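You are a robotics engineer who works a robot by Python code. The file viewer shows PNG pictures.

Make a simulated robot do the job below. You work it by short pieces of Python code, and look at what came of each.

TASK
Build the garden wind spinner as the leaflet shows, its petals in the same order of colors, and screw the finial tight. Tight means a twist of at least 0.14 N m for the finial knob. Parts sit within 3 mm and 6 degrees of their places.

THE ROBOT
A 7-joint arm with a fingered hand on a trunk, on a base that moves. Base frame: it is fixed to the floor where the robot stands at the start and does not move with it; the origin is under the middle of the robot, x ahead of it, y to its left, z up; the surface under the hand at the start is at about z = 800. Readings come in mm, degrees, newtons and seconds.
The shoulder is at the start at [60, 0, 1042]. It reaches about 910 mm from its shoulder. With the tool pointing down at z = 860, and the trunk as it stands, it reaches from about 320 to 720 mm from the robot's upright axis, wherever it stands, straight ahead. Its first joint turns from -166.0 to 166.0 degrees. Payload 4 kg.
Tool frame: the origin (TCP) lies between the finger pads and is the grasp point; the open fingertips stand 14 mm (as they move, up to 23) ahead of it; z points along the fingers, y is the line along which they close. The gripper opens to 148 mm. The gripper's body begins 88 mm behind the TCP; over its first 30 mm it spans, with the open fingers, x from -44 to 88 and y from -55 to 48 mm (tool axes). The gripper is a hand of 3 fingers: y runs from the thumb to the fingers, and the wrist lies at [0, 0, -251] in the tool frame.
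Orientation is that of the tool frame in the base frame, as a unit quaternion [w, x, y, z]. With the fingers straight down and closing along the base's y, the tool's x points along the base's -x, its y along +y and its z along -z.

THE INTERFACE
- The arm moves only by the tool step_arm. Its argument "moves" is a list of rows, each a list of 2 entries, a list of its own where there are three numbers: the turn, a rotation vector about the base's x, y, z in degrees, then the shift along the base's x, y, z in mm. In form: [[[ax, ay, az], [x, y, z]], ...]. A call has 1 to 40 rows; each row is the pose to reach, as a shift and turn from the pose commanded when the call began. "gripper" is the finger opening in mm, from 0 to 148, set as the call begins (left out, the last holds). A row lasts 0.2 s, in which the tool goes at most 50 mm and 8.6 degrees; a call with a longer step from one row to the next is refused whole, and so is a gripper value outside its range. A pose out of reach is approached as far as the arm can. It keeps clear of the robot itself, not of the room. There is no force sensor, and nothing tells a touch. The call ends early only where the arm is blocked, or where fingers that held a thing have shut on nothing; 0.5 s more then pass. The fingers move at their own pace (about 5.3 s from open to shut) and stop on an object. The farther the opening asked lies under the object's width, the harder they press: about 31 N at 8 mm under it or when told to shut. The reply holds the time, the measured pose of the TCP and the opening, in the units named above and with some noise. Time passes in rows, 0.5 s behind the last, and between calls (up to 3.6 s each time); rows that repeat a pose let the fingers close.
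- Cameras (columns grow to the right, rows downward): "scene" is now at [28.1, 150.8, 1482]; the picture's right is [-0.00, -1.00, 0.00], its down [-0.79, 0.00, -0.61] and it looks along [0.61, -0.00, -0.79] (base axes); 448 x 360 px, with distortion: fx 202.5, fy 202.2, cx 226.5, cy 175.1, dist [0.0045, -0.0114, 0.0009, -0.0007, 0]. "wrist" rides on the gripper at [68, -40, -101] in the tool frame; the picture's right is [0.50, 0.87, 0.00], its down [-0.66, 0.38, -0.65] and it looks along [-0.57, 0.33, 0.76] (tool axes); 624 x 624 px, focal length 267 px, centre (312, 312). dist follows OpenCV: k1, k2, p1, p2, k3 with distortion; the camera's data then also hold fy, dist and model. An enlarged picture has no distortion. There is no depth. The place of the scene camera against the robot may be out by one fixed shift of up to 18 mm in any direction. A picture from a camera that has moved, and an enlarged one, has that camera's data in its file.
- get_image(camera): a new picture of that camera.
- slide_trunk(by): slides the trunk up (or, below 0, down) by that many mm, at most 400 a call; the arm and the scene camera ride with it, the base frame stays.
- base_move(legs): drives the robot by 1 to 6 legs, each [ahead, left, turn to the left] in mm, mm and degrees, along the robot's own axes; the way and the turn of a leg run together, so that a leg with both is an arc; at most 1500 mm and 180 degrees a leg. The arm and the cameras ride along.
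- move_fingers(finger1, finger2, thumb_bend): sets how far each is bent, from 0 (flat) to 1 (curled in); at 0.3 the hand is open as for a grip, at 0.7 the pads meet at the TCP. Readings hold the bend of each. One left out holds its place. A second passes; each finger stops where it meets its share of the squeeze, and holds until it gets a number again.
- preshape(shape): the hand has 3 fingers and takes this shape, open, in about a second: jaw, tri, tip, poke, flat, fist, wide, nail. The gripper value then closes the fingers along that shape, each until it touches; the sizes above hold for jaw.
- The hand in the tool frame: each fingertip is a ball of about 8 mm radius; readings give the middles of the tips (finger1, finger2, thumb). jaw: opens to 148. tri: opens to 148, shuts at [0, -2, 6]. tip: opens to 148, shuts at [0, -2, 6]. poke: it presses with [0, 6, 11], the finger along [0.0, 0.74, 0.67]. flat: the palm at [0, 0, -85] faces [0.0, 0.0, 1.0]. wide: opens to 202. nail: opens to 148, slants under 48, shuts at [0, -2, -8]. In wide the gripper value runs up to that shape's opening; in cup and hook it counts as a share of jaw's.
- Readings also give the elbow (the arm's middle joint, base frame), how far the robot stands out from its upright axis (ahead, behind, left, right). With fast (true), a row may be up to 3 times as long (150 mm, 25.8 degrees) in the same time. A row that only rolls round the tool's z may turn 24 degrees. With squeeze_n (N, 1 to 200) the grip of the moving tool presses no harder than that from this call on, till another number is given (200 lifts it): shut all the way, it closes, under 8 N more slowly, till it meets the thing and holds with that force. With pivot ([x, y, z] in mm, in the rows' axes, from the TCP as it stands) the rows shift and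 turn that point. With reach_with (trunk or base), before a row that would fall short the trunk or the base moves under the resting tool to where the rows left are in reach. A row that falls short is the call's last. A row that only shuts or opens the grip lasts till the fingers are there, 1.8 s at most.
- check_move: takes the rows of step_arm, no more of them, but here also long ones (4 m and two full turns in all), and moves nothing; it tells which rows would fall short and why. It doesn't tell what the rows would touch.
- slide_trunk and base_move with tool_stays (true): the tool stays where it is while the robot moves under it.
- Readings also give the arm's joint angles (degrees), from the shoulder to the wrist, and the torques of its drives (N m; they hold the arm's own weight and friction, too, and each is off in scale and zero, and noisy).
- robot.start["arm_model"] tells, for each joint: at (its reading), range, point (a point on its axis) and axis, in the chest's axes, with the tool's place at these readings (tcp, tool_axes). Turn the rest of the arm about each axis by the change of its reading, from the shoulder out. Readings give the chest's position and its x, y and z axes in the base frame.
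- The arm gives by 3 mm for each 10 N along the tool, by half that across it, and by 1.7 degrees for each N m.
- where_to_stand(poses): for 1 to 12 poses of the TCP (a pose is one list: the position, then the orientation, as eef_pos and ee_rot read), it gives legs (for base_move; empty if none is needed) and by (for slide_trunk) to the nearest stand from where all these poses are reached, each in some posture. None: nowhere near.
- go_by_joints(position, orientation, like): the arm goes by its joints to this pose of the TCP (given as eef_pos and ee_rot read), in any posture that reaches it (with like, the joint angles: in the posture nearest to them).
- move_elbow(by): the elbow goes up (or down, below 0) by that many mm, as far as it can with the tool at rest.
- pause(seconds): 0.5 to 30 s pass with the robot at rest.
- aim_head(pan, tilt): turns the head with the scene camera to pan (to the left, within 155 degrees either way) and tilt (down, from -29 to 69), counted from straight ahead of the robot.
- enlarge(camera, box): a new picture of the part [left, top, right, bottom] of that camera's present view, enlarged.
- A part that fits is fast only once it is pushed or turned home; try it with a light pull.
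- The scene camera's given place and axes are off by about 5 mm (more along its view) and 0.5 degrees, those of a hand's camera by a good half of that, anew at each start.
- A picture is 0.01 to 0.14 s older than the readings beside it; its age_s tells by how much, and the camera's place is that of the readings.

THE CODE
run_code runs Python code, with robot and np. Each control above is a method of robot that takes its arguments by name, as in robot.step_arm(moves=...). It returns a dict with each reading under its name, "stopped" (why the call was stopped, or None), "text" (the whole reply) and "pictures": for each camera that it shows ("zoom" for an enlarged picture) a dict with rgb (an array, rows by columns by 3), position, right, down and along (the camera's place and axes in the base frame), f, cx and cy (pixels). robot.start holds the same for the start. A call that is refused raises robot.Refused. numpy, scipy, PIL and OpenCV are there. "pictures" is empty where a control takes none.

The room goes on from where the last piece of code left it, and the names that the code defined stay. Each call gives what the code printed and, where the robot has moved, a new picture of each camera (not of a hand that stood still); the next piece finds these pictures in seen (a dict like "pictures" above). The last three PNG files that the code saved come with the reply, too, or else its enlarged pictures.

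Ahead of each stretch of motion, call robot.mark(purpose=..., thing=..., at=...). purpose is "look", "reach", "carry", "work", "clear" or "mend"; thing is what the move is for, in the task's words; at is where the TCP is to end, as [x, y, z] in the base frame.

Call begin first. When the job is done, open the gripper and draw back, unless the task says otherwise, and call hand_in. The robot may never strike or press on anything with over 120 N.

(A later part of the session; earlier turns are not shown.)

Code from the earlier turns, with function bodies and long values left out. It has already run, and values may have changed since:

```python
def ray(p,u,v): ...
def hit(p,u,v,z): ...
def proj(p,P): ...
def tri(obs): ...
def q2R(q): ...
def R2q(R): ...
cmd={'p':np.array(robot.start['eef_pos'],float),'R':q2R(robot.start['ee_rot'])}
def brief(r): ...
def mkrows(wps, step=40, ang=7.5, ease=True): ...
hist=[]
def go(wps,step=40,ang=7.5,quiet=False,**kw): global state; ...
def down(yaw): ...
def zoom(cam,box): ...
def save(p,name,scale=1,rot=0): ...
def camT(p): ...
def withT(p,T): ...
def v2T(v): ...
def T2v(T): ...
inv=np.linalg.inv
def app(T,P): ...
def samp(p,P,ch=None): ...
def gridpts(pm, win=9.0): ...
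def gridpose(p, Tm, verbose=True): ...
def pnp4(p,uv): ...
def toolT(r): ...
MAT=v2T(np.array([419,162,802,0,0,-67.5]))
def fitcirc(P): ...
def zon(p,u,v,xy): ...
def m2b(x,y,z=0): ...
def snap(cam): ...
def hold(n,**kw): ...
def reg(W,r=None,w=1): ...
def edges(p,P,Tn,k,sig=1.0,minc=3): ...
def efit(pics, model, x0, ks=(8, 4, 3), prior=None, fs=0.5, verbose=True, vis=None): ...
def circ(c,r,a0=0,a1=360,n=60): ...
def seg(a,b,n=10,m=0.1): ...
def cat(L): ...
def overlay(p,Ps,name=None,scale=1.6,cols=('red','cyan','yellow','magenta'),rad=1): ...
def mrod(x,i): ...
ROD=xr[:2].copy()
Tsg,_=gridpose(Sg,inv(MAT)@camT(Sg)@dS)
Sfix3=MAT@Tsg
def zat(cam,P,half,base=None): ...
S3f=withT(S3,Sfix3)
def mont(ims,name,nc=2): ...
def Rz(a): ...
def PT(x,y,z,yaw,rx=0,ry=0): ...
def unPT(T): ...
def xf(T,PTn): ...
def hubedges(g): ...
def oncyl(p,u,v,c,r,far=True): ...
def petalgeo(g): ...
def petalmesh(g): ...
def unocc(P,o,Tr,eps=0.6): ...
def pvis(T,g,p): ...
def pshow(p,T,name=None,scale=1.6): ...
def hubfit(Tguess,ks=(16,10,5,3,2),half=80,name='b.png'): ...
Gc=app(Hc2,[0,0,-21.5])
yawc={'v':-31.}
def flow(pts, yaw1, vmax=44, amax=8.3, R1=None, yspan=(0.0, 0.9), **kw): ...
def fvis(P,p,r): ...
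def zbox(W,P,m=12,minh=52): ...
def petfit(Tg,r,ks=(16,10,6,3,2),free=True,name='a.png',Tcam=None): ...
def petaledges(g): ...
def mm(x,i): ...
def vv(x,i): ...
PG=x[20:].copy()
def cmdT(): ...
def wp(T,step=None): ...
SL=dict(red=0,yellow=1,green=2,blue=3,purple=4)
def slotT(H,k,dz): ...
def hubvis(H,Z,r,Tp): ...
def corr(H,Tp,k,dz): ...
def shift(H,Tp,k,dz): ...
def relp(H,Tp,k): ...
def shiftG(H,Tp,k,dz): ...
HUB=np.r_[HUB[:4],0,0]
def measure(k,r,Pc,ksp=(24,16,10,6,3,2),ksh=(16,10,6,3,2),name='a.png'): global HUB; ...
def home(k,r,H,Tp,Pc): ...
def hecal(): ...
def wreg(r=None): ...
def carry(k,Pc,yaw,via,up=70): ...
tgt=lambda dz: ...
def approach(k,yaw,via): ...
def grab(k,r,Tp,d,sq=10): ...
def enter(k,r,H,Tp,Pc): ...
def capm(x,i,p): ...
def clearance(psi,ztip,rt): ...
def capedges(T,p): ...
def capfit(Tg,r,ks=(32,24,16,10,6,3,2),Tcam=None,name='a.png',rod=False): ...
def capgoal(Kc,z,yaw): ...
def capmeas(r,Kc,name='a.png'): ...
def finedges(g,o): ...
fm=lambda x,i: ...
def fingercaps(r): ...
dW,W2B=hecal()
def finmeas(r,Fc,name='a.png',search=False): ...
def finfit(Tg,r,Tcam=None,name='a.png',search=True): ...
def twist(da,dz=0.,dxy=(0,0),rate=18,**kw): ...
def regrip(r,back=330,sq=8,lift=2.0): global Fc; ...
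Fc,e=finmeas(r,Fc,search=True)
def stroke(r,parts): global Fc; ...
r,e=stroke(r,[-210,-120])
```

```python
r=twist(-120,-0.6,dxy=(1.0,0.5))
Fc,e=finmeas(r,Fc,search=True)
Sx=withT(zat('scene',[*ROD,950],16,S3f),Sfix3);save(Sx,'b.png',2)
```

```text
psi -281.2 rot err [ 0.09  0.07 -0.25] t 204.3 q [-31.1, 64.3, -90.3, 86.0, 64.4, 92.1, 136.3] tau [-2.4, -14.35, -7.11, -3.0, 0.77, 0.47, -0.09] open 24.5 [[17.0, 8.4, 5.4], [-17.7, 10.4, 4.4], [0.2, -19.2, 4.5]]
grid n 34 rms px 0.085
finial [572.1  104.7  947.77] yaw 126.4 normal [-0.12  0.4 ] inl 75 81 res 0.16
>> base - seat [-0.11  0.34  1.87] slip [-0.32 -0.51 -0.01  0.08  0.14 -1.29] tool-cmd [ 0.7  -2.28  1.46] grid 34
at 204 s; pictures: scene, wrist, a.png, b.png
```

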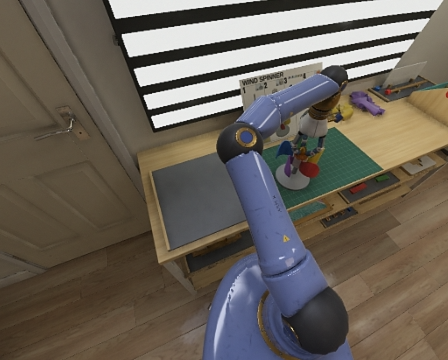

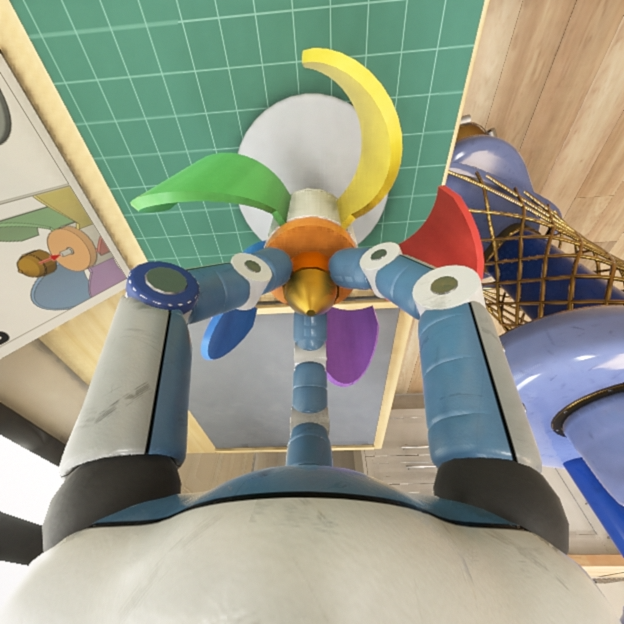

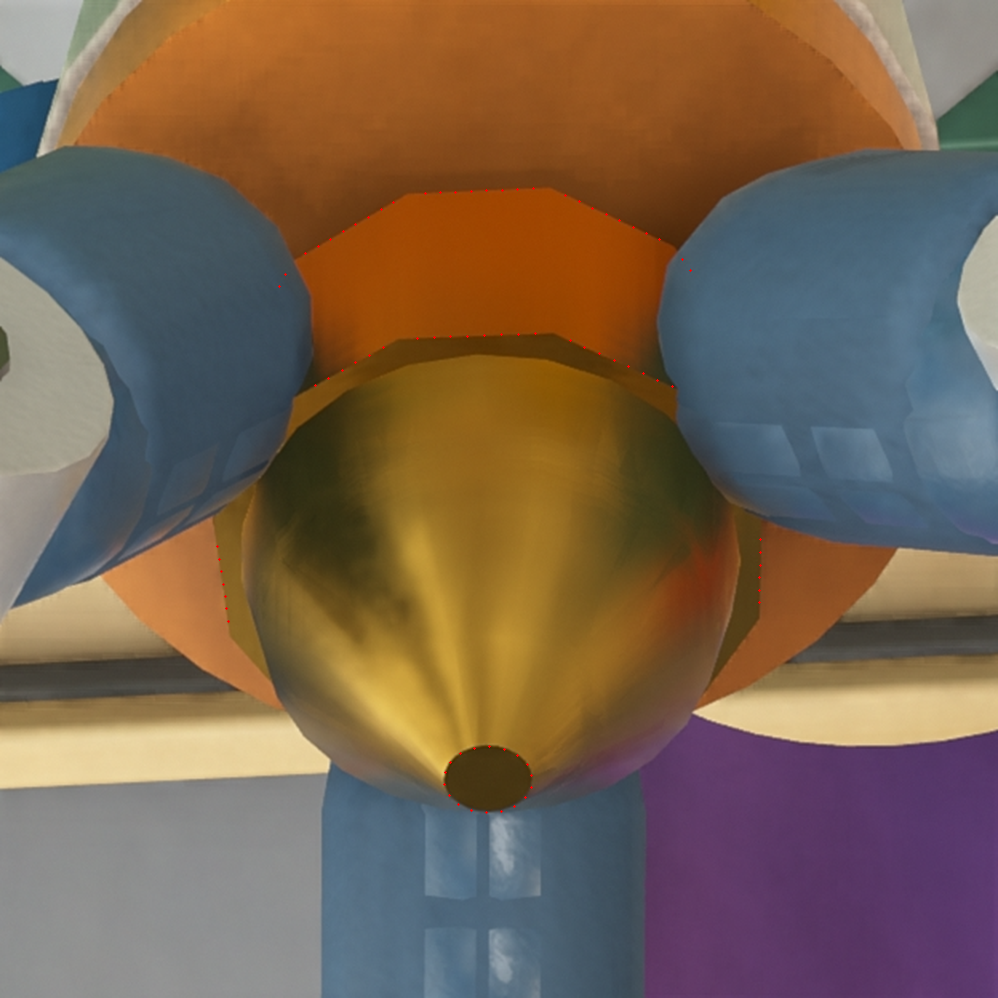

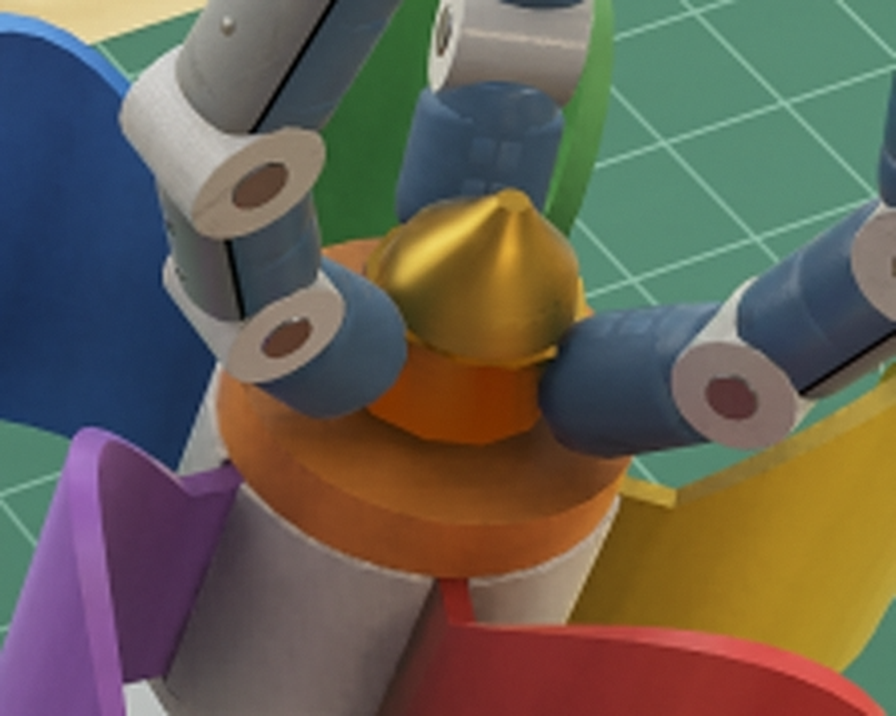

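```python
def stroke(r,parts):
    global Fc
    for da in parts:
        F0=Fc.copy();r=twist(da,da/330*1.5)
        Fc,e=finmeas(r,Fc,search=True);s=T2v(inv(F0)@Fc)[5]
        if abs(s)>5.5 or r['joint torques'][6]>-0.03 or r['stopped']: print('RESISTANCE');break
    return r,e
r,e=regrip(r,lift=1.2)
r,e=stroke(r,[-110,-110,-110])
```

```text
psi 51.4 rot err [-0.2   0.16  0.58] t 208.9 q [-6.4, 31.8, -29.2, 85.6, 16.0, 66.9, -167.0] tau [-0.17, -14.48, -3.06, -5.92, 0.07, -0.21, -0.16] open 40.4 [[23.2, 14.2, 5.7], [-22.5, 12.9, 5.0], [0.2, -26.5, 4.9]]
grid n 33 rms px 0.11
finial [572.31 104.66 947.88] yaw 126.2 normal [0.01 0.3 ] inl 107 114 res 0.16
free finial [0.1  0.3  1.98] to go [-0.85 -1.37 -0.54]
grid n 35 rms px 0.109
grid n 35 rms px 0.11
finial [572.28 104.73 947.89] yaw 126.1 normal [0.03 0.36] inl 75 85 res 0.19
>> base - seat [0.07 0.37 1.99] slip [ 0.08 -0.02  0.    0.05  0.03 -0.07] tool-cmd [ 1.12 -1.12  1.66] grid 35
[-0.24, -13.58, -3.22, -5.9, -0.01, -0.39, -0.12] 23.0
psi -58.6 rot err [0.16 0.04 0.06] t 212.2 q [-21.1, 39.2, -54.3, 86.4, 33.0, 71.5, -68.7] tau [1.35, -13.02, -6.15, -5.42, -0.44, -0.29, -0.11] open 24.6 [[16.7, 10.1, 5.8], [-18.2, 10.4, 5.0], [-0.1, -18.6, 4.9]]
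grid n 59 rms px 0.076
finial [572.45 104.25 947.6 ] yaw 19.5 normal [ 0.31 -0.23] inl 71 83 res 0.16
>> base - seat [ 0.24 -0.11  1.7 ] slip [0.01 0.67 0.88 0.04 0.05 3.71] tool-cmd [0.15 1.78 1.  ] grid 59
psi -168.6 rot err [ 0.14 -0.22  0.11] t 214.3 q [-29.5, 51.6, -75.2, 86.5, 50.5, 80.7, 30.4] tau [0.88, -13.48, -7.91, -3.97, -0.37, -0.69, -0.13] open 24.0 [[16.7, 10.1, 5.8], [-16.6, 9.1, 4.7], [-0.1, -18.6, 4.9]]
grid n 71 rms px 0.092
finial [571.98 104.15 947.23] yaw -90.0 normal [-0.27 -0.29] inl 69 85 res 0.15
>> base - seat [-0.23 -0.21  1.33] slip [-0.63 -0.04 -0.19 -0.11 -0.15  0.41] tool-cmd [3.11 1.54 1.32] grid 71
psi -278.6 rot err [-0.1  -0.24 -0.13] t 216.3 q [-31.4, 64.1, -90.1, 86.5, 64.4, 91.3, 133.4] tau [1.39, -13.37, -8.6, -2.05, -0.71, -0.16, -0.14] open 23.8 [[16.4, 9.2, 5.2], [-17.9, 9.1, 6.0], [-0.1, -18.6, 4.9]]
grid n 29 rms px 0.101
finial [572.19 104.69 946.78] yaw 159.8 normal [-0.21  0.39] inl 73 81 res 0.16
>> base - seat [-0.02  0.33  0.88] slip [ 0.29 -0.44 -0.21  0.32 -0.08 -0.24] tool-cmd [ 2.06 -0.97  1.57] grid 29
at 216 s; pictures: scene, wrist, b.png, a.png
```

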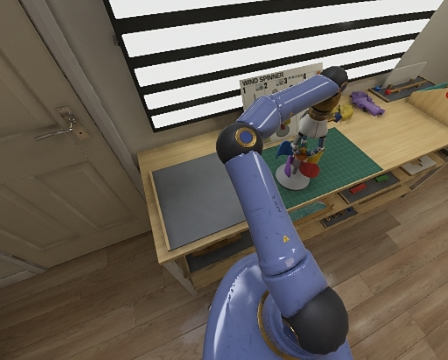

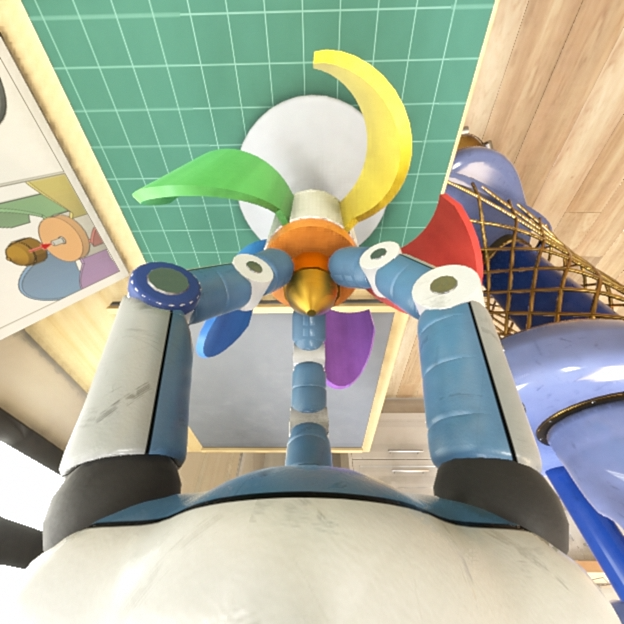

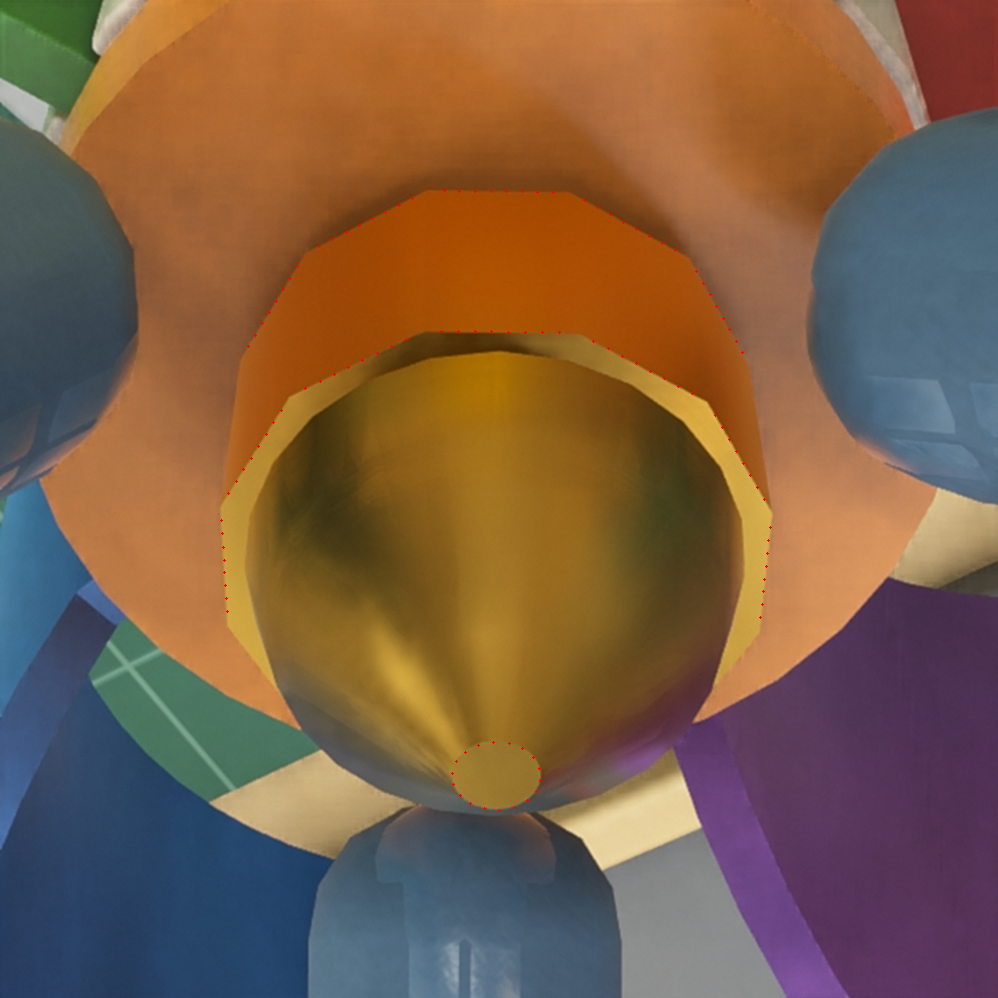

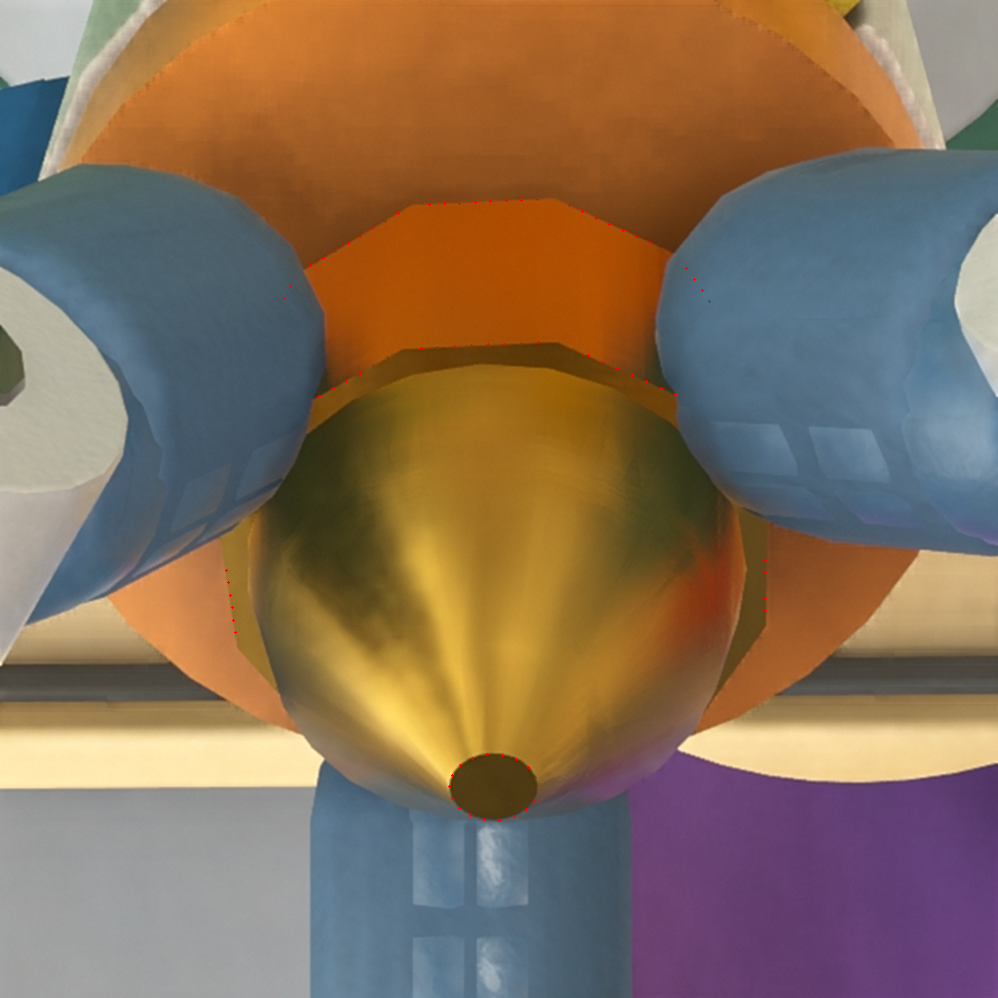

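```python
r,e=regrip(r,lift=1.0,sq=10)
r,e=stroke(r,[-60,-45,-45,-45,-45,-45,-45])
```

```text
psi 24.8 rot err [-0.05  0.22  0.17] t 220.4 q [-10.4, 33.2, -35.9, 85.8, 20.1, 67.7, -143.4] tau [-0.18, -13.38, -3.64, -6.18, 0.14, -0.19, -0.11] open 38.7 [[23.0, 13.8, 6.1], [-24.6, 13.9, 6.2], [-0.1, -27.2, 6.4]]
grid n 48 rms px 0.096
finial [572.38 104.49 947.  ] yaw 159.7 normal [0.13 0.25] inl 110 114 res 0.13
free finial [0.16 0.14 1.1 ] to go [ 0.28  0.94 -1.77]
grid n 45 rms px 0.101
grid n 45 rms px 0.101
finial [572.38 104.47 947.04] yaw 159.7 normal [0.16 0.24] inl 73 84 res 0.19
>> base - seat [0.17 0.12 1.14] slip [-0.01  0.02  0.03 -0.   -0.03  0.03] tool-cmd [ 0.37 -0.84  0.62] grid 45
[-0.13, -14.19, -3.94, -6.35, 0.05, -0.44, -0.17] 22.3
psi -35.2 rot err [ 0.18  0.18 -0.07] t 223.1 q [-17.6, 37.1, -47.9, 86.3, 28.7, 69.6, -89.1] tau [1.05, -14.27, -5.93, -7.06, -0.12, -0.61, -0.11] open 22.3 [[17.0, 10.1, 6.8], [-16.0, 10.1, 6.2], [-0.2, -18.6, 6.1]]
grid n 66 rms px 0.083
finial [572.49 104.3  946.86] yaw 102.9 normal [0.3  0.02] inl 75 93 res 0.17
>> base - seat [ 0.27 -0.06  0.96] slip [0.26 0.16 0.06 0.06 0.08 2.98] tool-cmd [0.48 0.39 0.65] grid 66
psi -80.2 rot err [0.16 0.01 0.02] t 224.1 q [-23.5, 41.6, -58.8, 86.8, 36.7, 72.5, -49.6] tau [-0.11, -14.54, -6.25, -5.87, 0.05, -0.38, -0.14] open 22.2 [[16.1, 9.1, 6.6], [-16.0, 10.1, 6.2], [-0.2, -18.6, 6.1]]
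grid n 47 rms px 0.081
finial [572.37 104.13 946.74] yaw 57.7 normal [ 0.22 -0.22] inl 79 86 res 0.14
>> base - seat [ 0.15 -0.22  0.84] slip [-0.04 -0.2  -0.03 -0.   -0.09 -0.18] tool-cmd [0.9  1.19 0.76] grid 47
psi -125.2 rot err [-0.15 -0.21  0.13] t 225.2 q [-27.3, 46.1, -67.2, 87.0, 43.4, 75.8, -9.0] tau [1.15, -13.62, -7.57, -3.32, -0.6, -0.09, 0.13] open 22.7 [[17.0, 5.7, 4.5], [-14.3, 14.1, 5.6], [-0.1, -17.3, 5.0]]
grid n 60 rms px 0.072
finial [572.17 104.06 946.68] yaw 7.0 normal [-0.05 -0.31] inl 59 76 res 0.21
>> base - seat [-0.04 -0.29  0.78] slip [-0.46 -1.08  0.41  0.05  0.01 -5.92] tool-cmd [2.09 2.44 0.51] grid 60
RESISTANCE
at 225 s; pictures: scene, wrist, b.png, a.png
```

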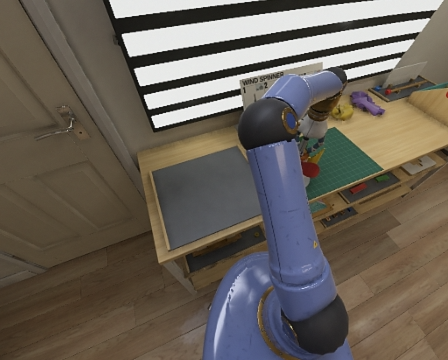

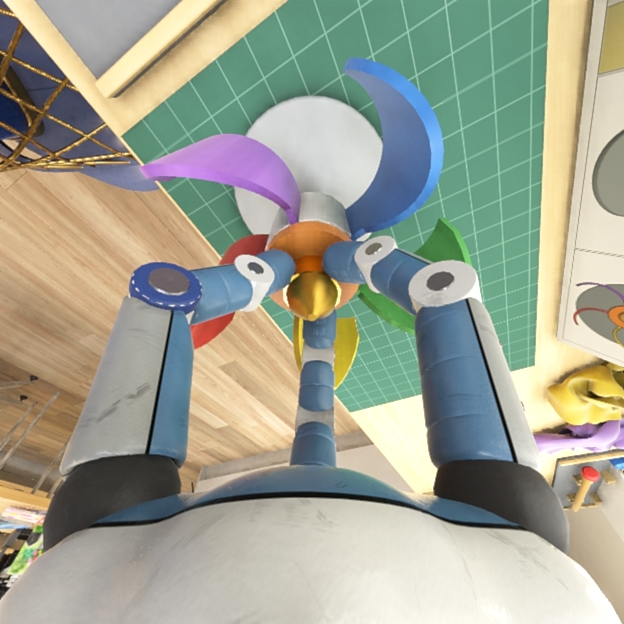

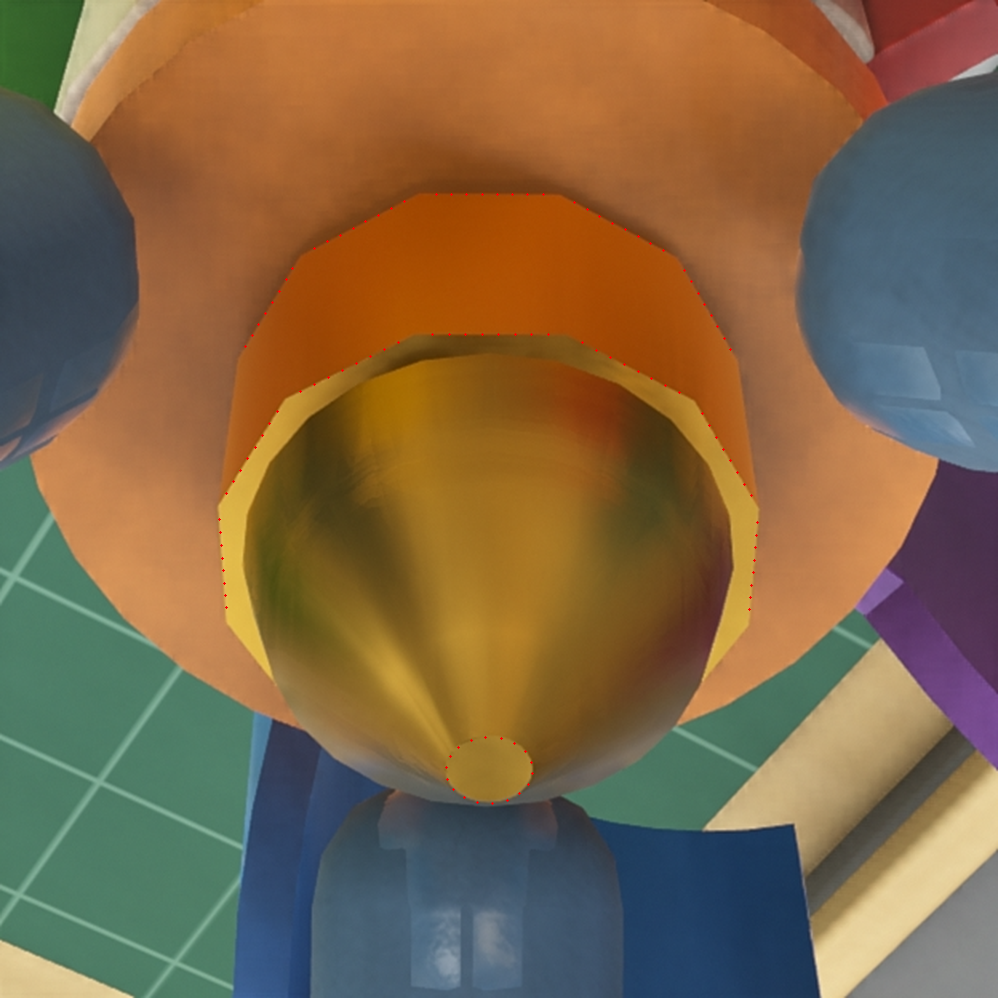

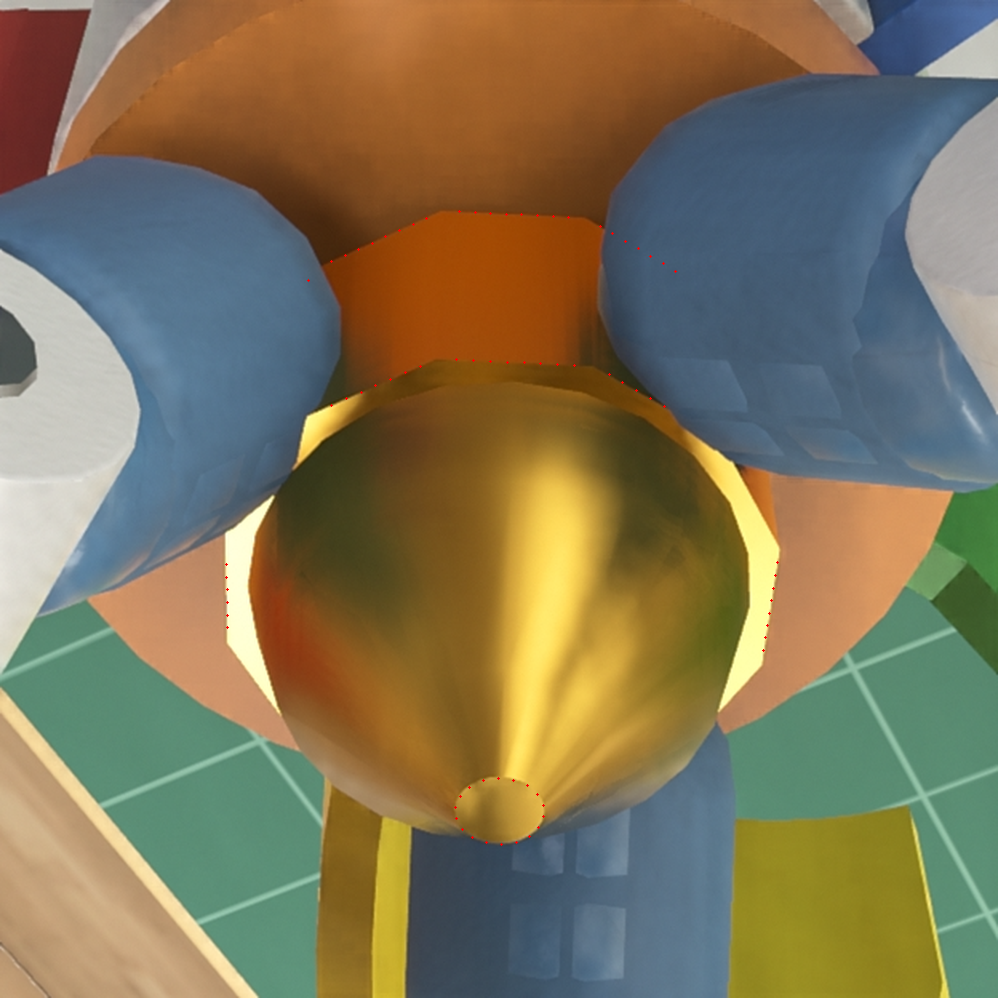

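```python
t7=np.array([h['joint torques'][6] for h in hist[:-1]]);print('idle',t7.mean().round(3),t7.std().round(3))
r=twist(-6,0,rate=3)
Fc,e=finmeas(r,Fc,search=True)
```

```text
idle -0.142 0.029
psi -131.2 rot err [-0.26  0.01  0.24] t 225.9 q [-27.6, 46.8, -68.1, 86.7, 44.1, 76.4, -3.4] tau [0.9, -13.57, -7.46, -3.31, -0.51, 0.22, 0.14] open 22.8 [[17.0, 5.7, 4.5], [-15.3, 13.2, 6.8], [0.1, -18.3, 4.6]]
grid n 65 rms px 0.067
finial [572.2  104.12 946.82] yaw 1.0 normal [-0.08 -0.22] inl 67 78 res 0.24
>> base - seat [-0.01 -0.24  0.92] slip [-0.49  0.23  0.17  0.07 -0.2  -0.08] tool-cmd [2.94 2.24 0.47] grid 65
at 226 s; pictures: scene, wrist, a.png
```

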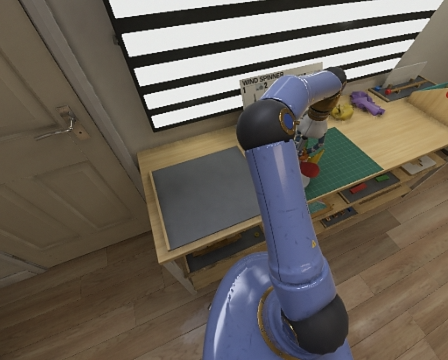

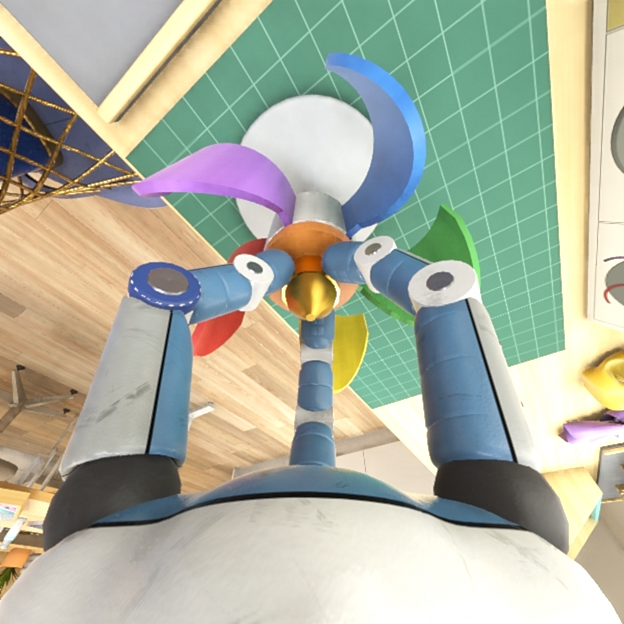

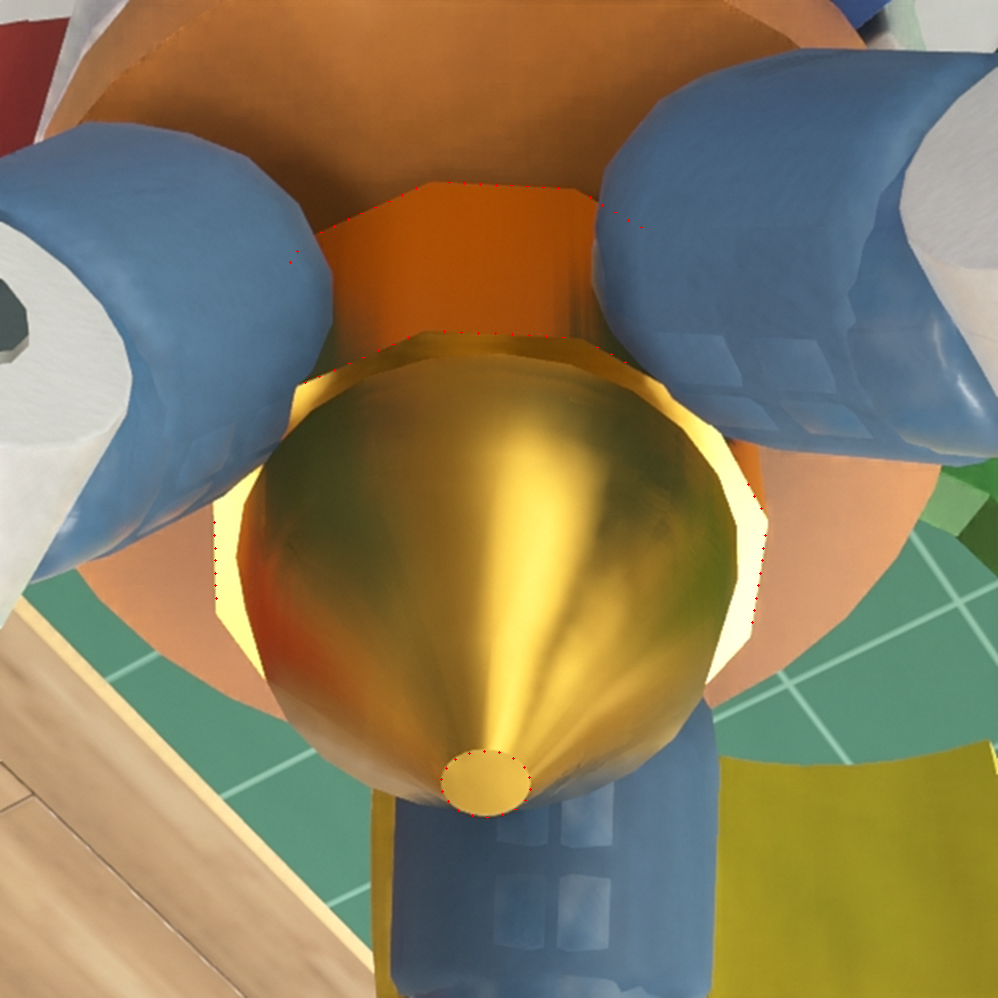

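```python
Wf=finmeas.W;E=petaledges(PG);DROOP=PT(-0.6,-0.5,0,0,-1.3,1.5)
def asm(yaw,ks_): return [slotT(PT(*HUB[:3],yaw),k_,-39.3)@DROOP for k_ in ks_]
def yawfit(W,r,ks_):
    best=None
    for y0 in np.arange(140,181,4.):
        vm=np.concatenate([pvis(T,PG,W)&fvis(app(T,E[0]),W,r)&(E[0][:,0]>18) for T in asm(y0,ks_)])
        x=efit([W],lambda x,i:cat([xf(T,E) for T in asm(x[0],ks_)]),[y0],ks=(6,3,2),vis=lambda x,i:vm,verbose=False)
        sc=(abs(efit.last.fun)<0.6).sum()
        if best is None or sc>best[0]: best=(sc,x[0],vm.sum())
    return best
print('now',yawfit(Wf,r,['purple','blue']),'before the finial',HUB[3])
for h in hist[-4:-1]:
    W=h['pictures'].get('wrist')
    if W is None: print('no picture');continue
    Tm,_=gridpose(W,inv(MAT)@inv(W2B)@camT(W)@dW);print(h['t'],yawfit(withT(W,MAT@Tm),h,['purple','blue']))
import os;print(sorted(os.listdir('.'))[-25:])
```

```text
now (np.int64(104), np.float64(176.82700292994875), np.int64(205)) before the finial 176.62115578234318
no picture
no picture
no picture
['.link', '.mark', '.new', '.shown', 'a.png', 'b.png', 'c.png', 'now.json', 'pics', 'printed.txt']
at 226 s; pictures: none, as the robot has not moved
```

```python
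for i in range(2):
    r=robot.pause(seconds=0.5);print(r['joint torques'],r['fingertips'])
Fc,e=finmeas(r,Fc,search=True)
```

```text
[1.25, -13.2, -7.19, -3.47, -0.56, 0.17, 0.15] [[17.0, 5.7, 4.5], [-15.3, 13.2, 6.8], [0.1, -18.3, 4.6]]
[1.07, -13.31, -7.05, -3.51, -0.54, 0.18, 0.16] [[17.0, 5.7, 4.5], [-15.3, 13.2, 6.8], [0.1, -18.3, 4.6]]
grid n 66 rms px 0.069
finial [572.17 104.16 946.91] yaw 1.2 normal [-0.01 -0.17] inl 70 85 res 0.24
>> base - seat [-0.04 -0.2   1.01] slip [-0.03  0.04  0.08 -0.06  0.18  0.27] tool-cmd [2.93 2.24 0.48] grid 66
at 227 s; pictures: scene, wrist, a.png
```

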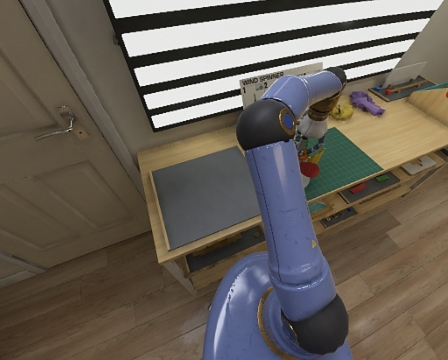

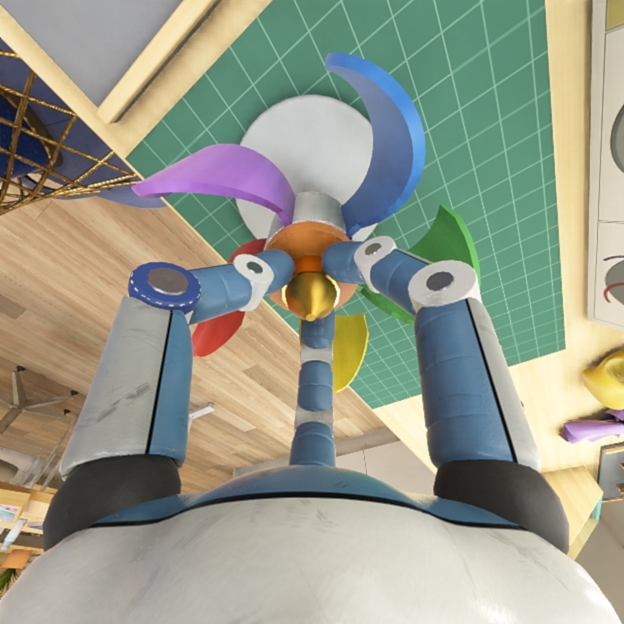

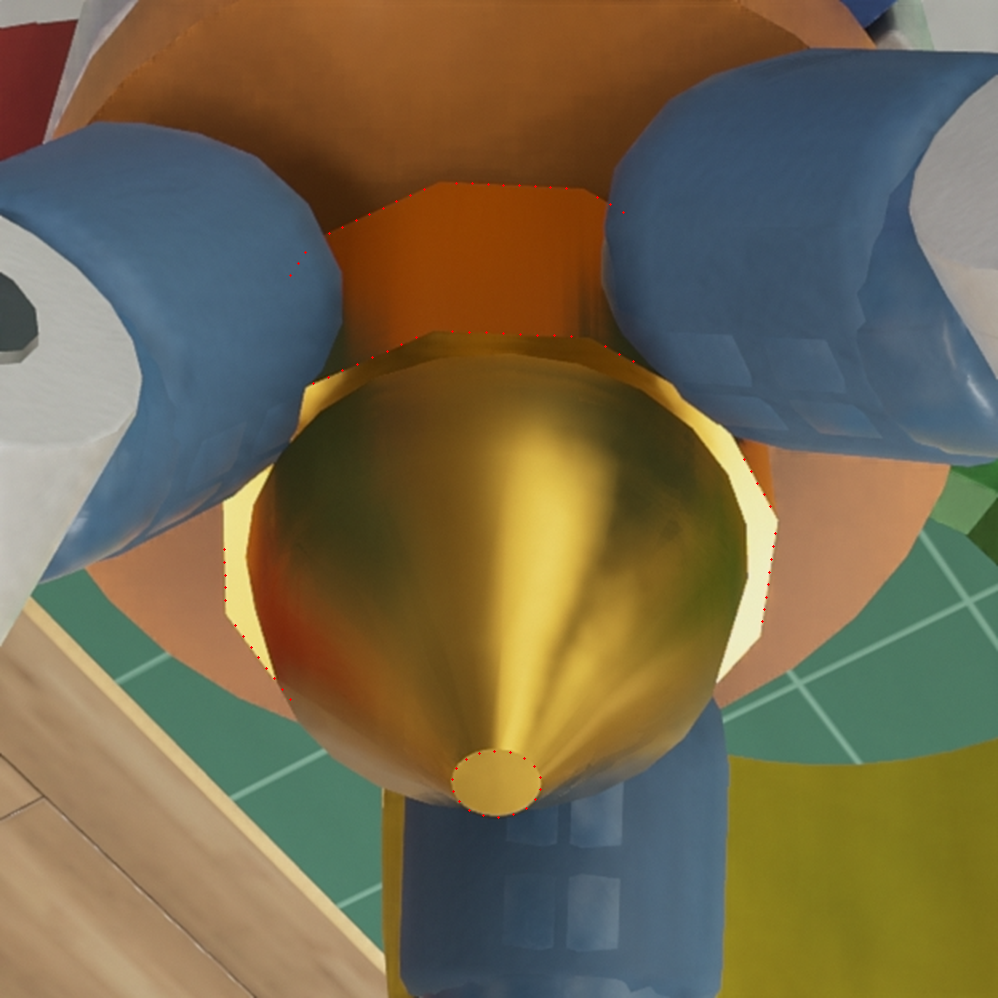

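```python
Tw=finmeas.T
robot.mark(purpose='clear',thing='finial',at=[545,125,1070])
r=go([(cmd['p'],None)],gripper=42,quiet=True)
Wf=wreg(r);Tf,Z=finfit(Tw,r,Tcam=camT(Wf),name=None,search=True);print('after release',Tf[:3,3]-[*ROD,945.9])
r=flow([cmd['p']+[0,0,45],cmd['p']+[0,0,75],[545,125,1070]],yawc['v'],vmax=35,gripper=80)
Wf=wreg(r);Tf,Z=finfit(Tf,r,Tcam=camT(Wf),name=None,search=False)
Za=withT(zat('wrist',[*ROD,925],115,Wf),camT(Wf));save(Za,'a.png',1.5)
Sx=withT(zat('scene',[*ROD,900],36,S3f),Sfix3);save(Sx,'b.png',2)
yw=yawfit(Wf,r,list(SL))[1];print('hub yaw',yw)
Hn=PT(*HUB[:3],yw)
for k_ in SL:
    T0=slotT(Hn,k_,-39.3)@DROOP
    P=app(T0,E[0]);vm=[]
    for p_ in (Za,Sx):
        v=pvis(T0,PG,p_)&(E[0][:,0]>18)
        for k2 in SL:
            if k2!=k_:
                T2=slotT(Hn,k2,-39.3)@DROOP;v&=unocc(app(inv(T2),P),app(inv(T2),p_['position']),petalmesh(PG))
        vm.append(v)
    vm[0]&=fvis(P,Za,r)
    x=efit([Za],lambda x,i:xf(T0@v2T(x),E),np.zeros(6),ks=(6,4,2),vis=lambda x,i:vm[i],verbose=False)
    print(k_,'angle',round((yw+72*SL[k_])%360),'vs seat',unPT(inv(slotT(Hn,k_,-39.3))@T0@v2T(x)),'res',np.median(abs(efit.last.fun)).round(2))
```

```text
grid n 59 rms px 0.064
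finial [572.21 104.09 946.8 ] yaw 1.2 normal [-0.05 -0.27] inl 107 114 res 0.16
after release [ 0.   -0.26  0.9 ]
{'stopped': None, 't': 229.9, 'eef_pos': [544.4, 127.1, 1071.4], 'ee_rot': [0.002, 0.91, 0.414, 0.001], 'opening': 79.8, 'bend': [0.49, 0.49, 0.49], 'fingertips': [[41.3, 24.4, 6.6], [-40.5, 24.3, 5.6], [0.0, -47.9, 5.8]], 'joint angles': [-34.6, 38.2, -76.8, 82.0, 37.1, 88.1, 1.4], 'joint torques': [0.16, -10.93, -5.49, -5.32, 0.08, -0.03, -0.11], 'elbow': [283.3, 314.7, 1301.0], 'robot x, y, heading': [27.1, 224.0, -0.1], 'chest position': [24.7, 223.9, 1041.8]}
grid n 99 rms px 0.09
finial [572.34 104.08 946.67] yaw 1.2 normal [0.02 0.01] inl 113 114 res 0.07
hub yaw 176.8519706187826
red angle 177 vs seat [-0.35 -0.33 -0.35 -0.02 -1.25  1.16] res 0.15
yellow angle 249 vs seat [-2.41 -1.25  2.73 -0.37 -1.22  0.98] res 0.12
green angle 321 vs seat [-0.12 -0.61 -0.37  0.18 -1.16  1.52] res 0.1
blue angle 33 vs seat [ 0.03 -0.55  0.94  1.01 -1.1   1.24] res 0.09
purple angle 105 vs seat [-0.33 -0.46  0.27  0.05 -1.14  1.2 ] res 0.09
at 230 s; pictures: scene, wrist, a.png, b.png
```

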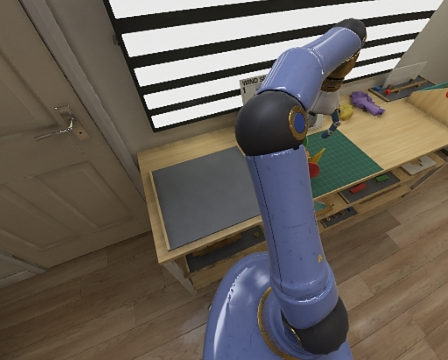

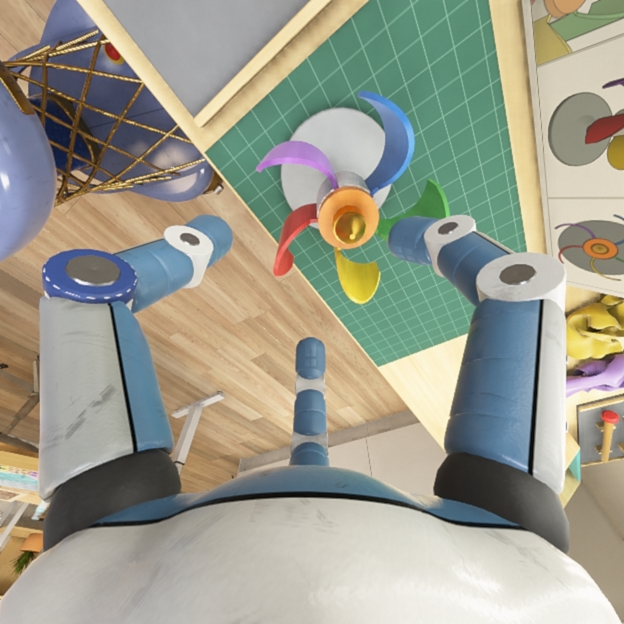

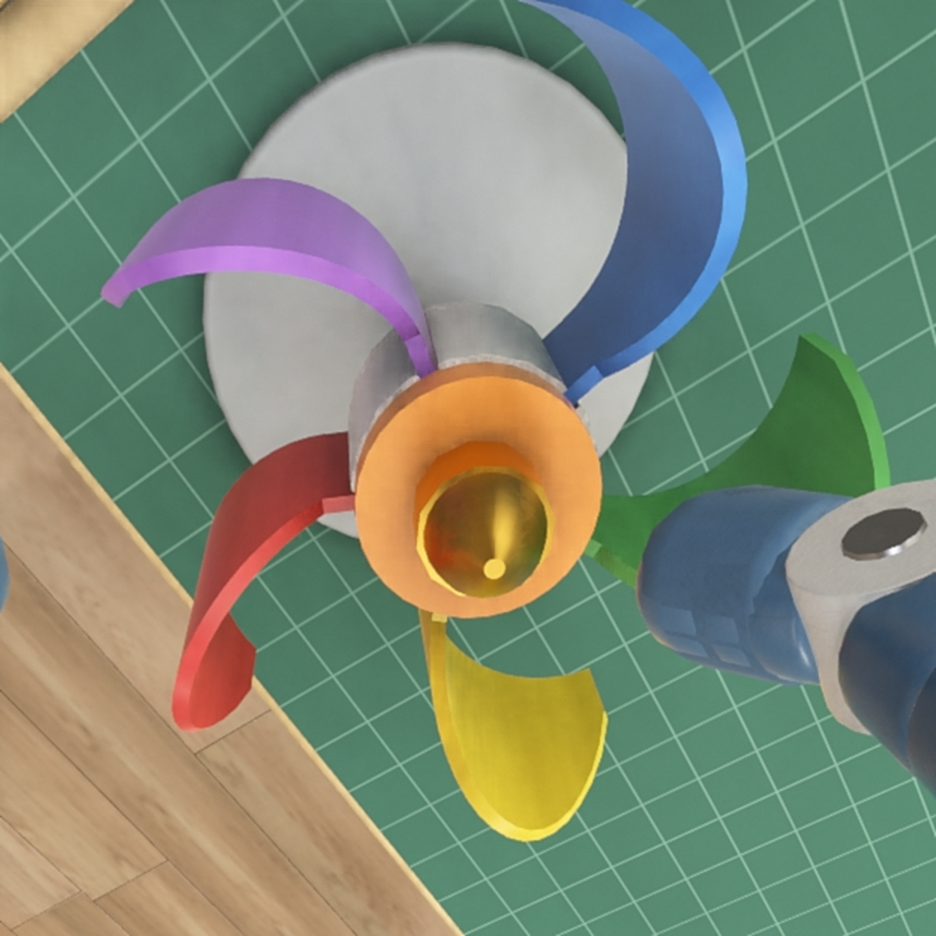

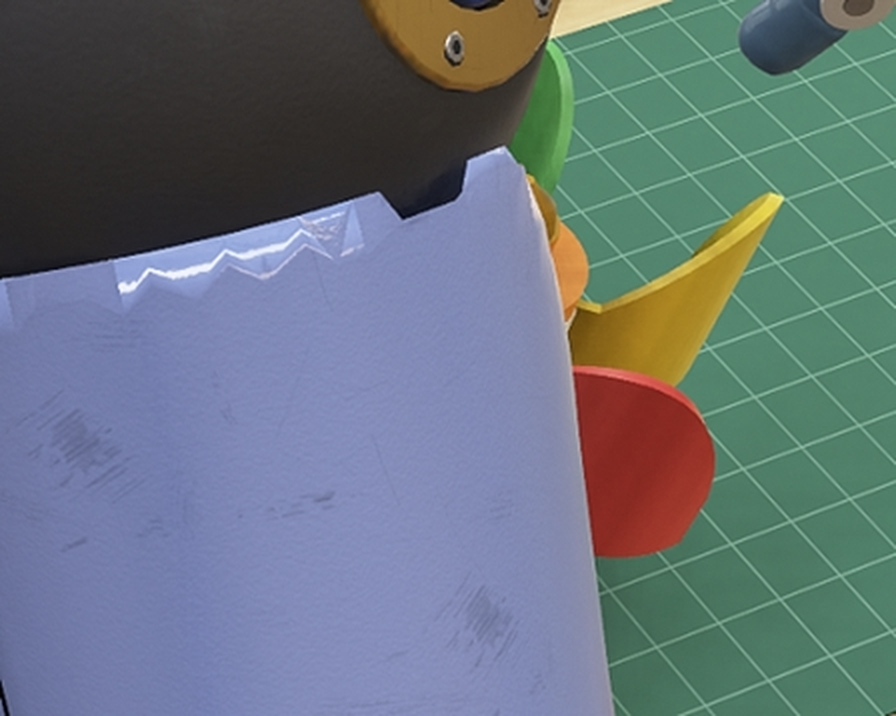

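```python
Sg2=zoom('scene',[310,125,390,189]);Tsg2,_=gridpose(Sg2,Tsg);Sx2=withT(Sx,MAT@Tsg2 if Tsg2 is not None else Sfix3)
T0=slotT(Hn,'yellow',-39.3)@DROOP;P=app(T0,E[0]);pp=[Za,Sx2]
vm=[pvis(T0,PG,p_)&(E[0][:,0]>24) for p_ in pp]
Tr=slotT(Hn,'red',-39.3)@DROOP;vm[1]&=unocc(app(inv(Tr),P),app(inv(Tr),Sx2['position']),petalmesh(PG))
x=efit(pp,lambda x,i:xf(T0@v2T(x),E),np.zeros(6),ks=(6,4,2),vis=lambda x,i:vm[i])
print('yellow vs seat',unPT(inv(slotT(Hn,'yellow',-39.3))@T0@v2T(x)))
mont([overlay(p_,[app(T0@v2T(x),E[0])[v_]],None,s_) for p_,v_,s_ in zip(pp,vm,(1.2,1.7))],'a.png')
```

```text
grid n 88 rms px 0.037
n [88, 61] med res 0.15 x [ 0.69 -0.02 -0.41  0.03 -0.05  0.38]
yellow vs seat [ 0.08 -0.53 -0.42  0.38 -1.26  1.46]
at 230 s; pictures: a.png
```

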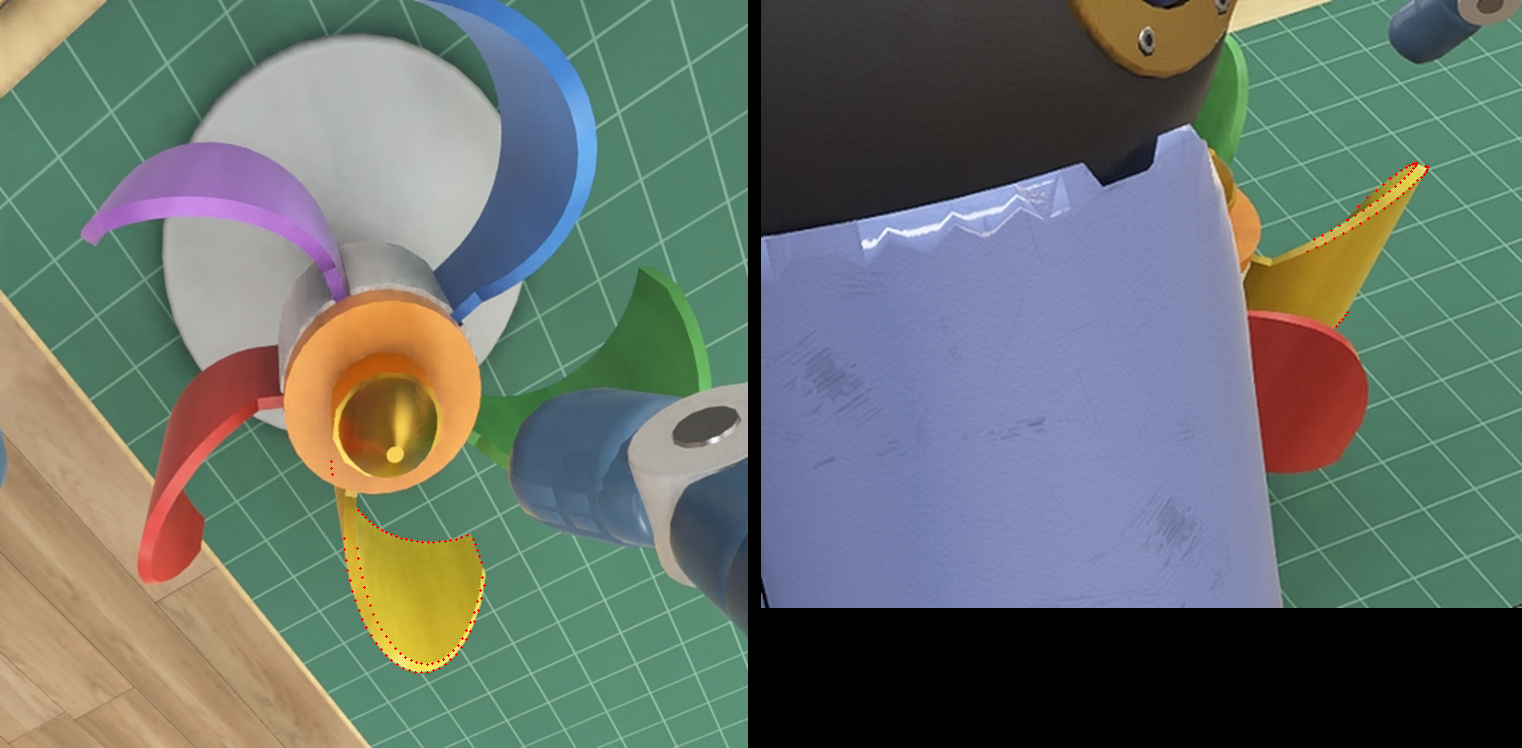

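Request:
hand_in()

```text
Handed in.
```

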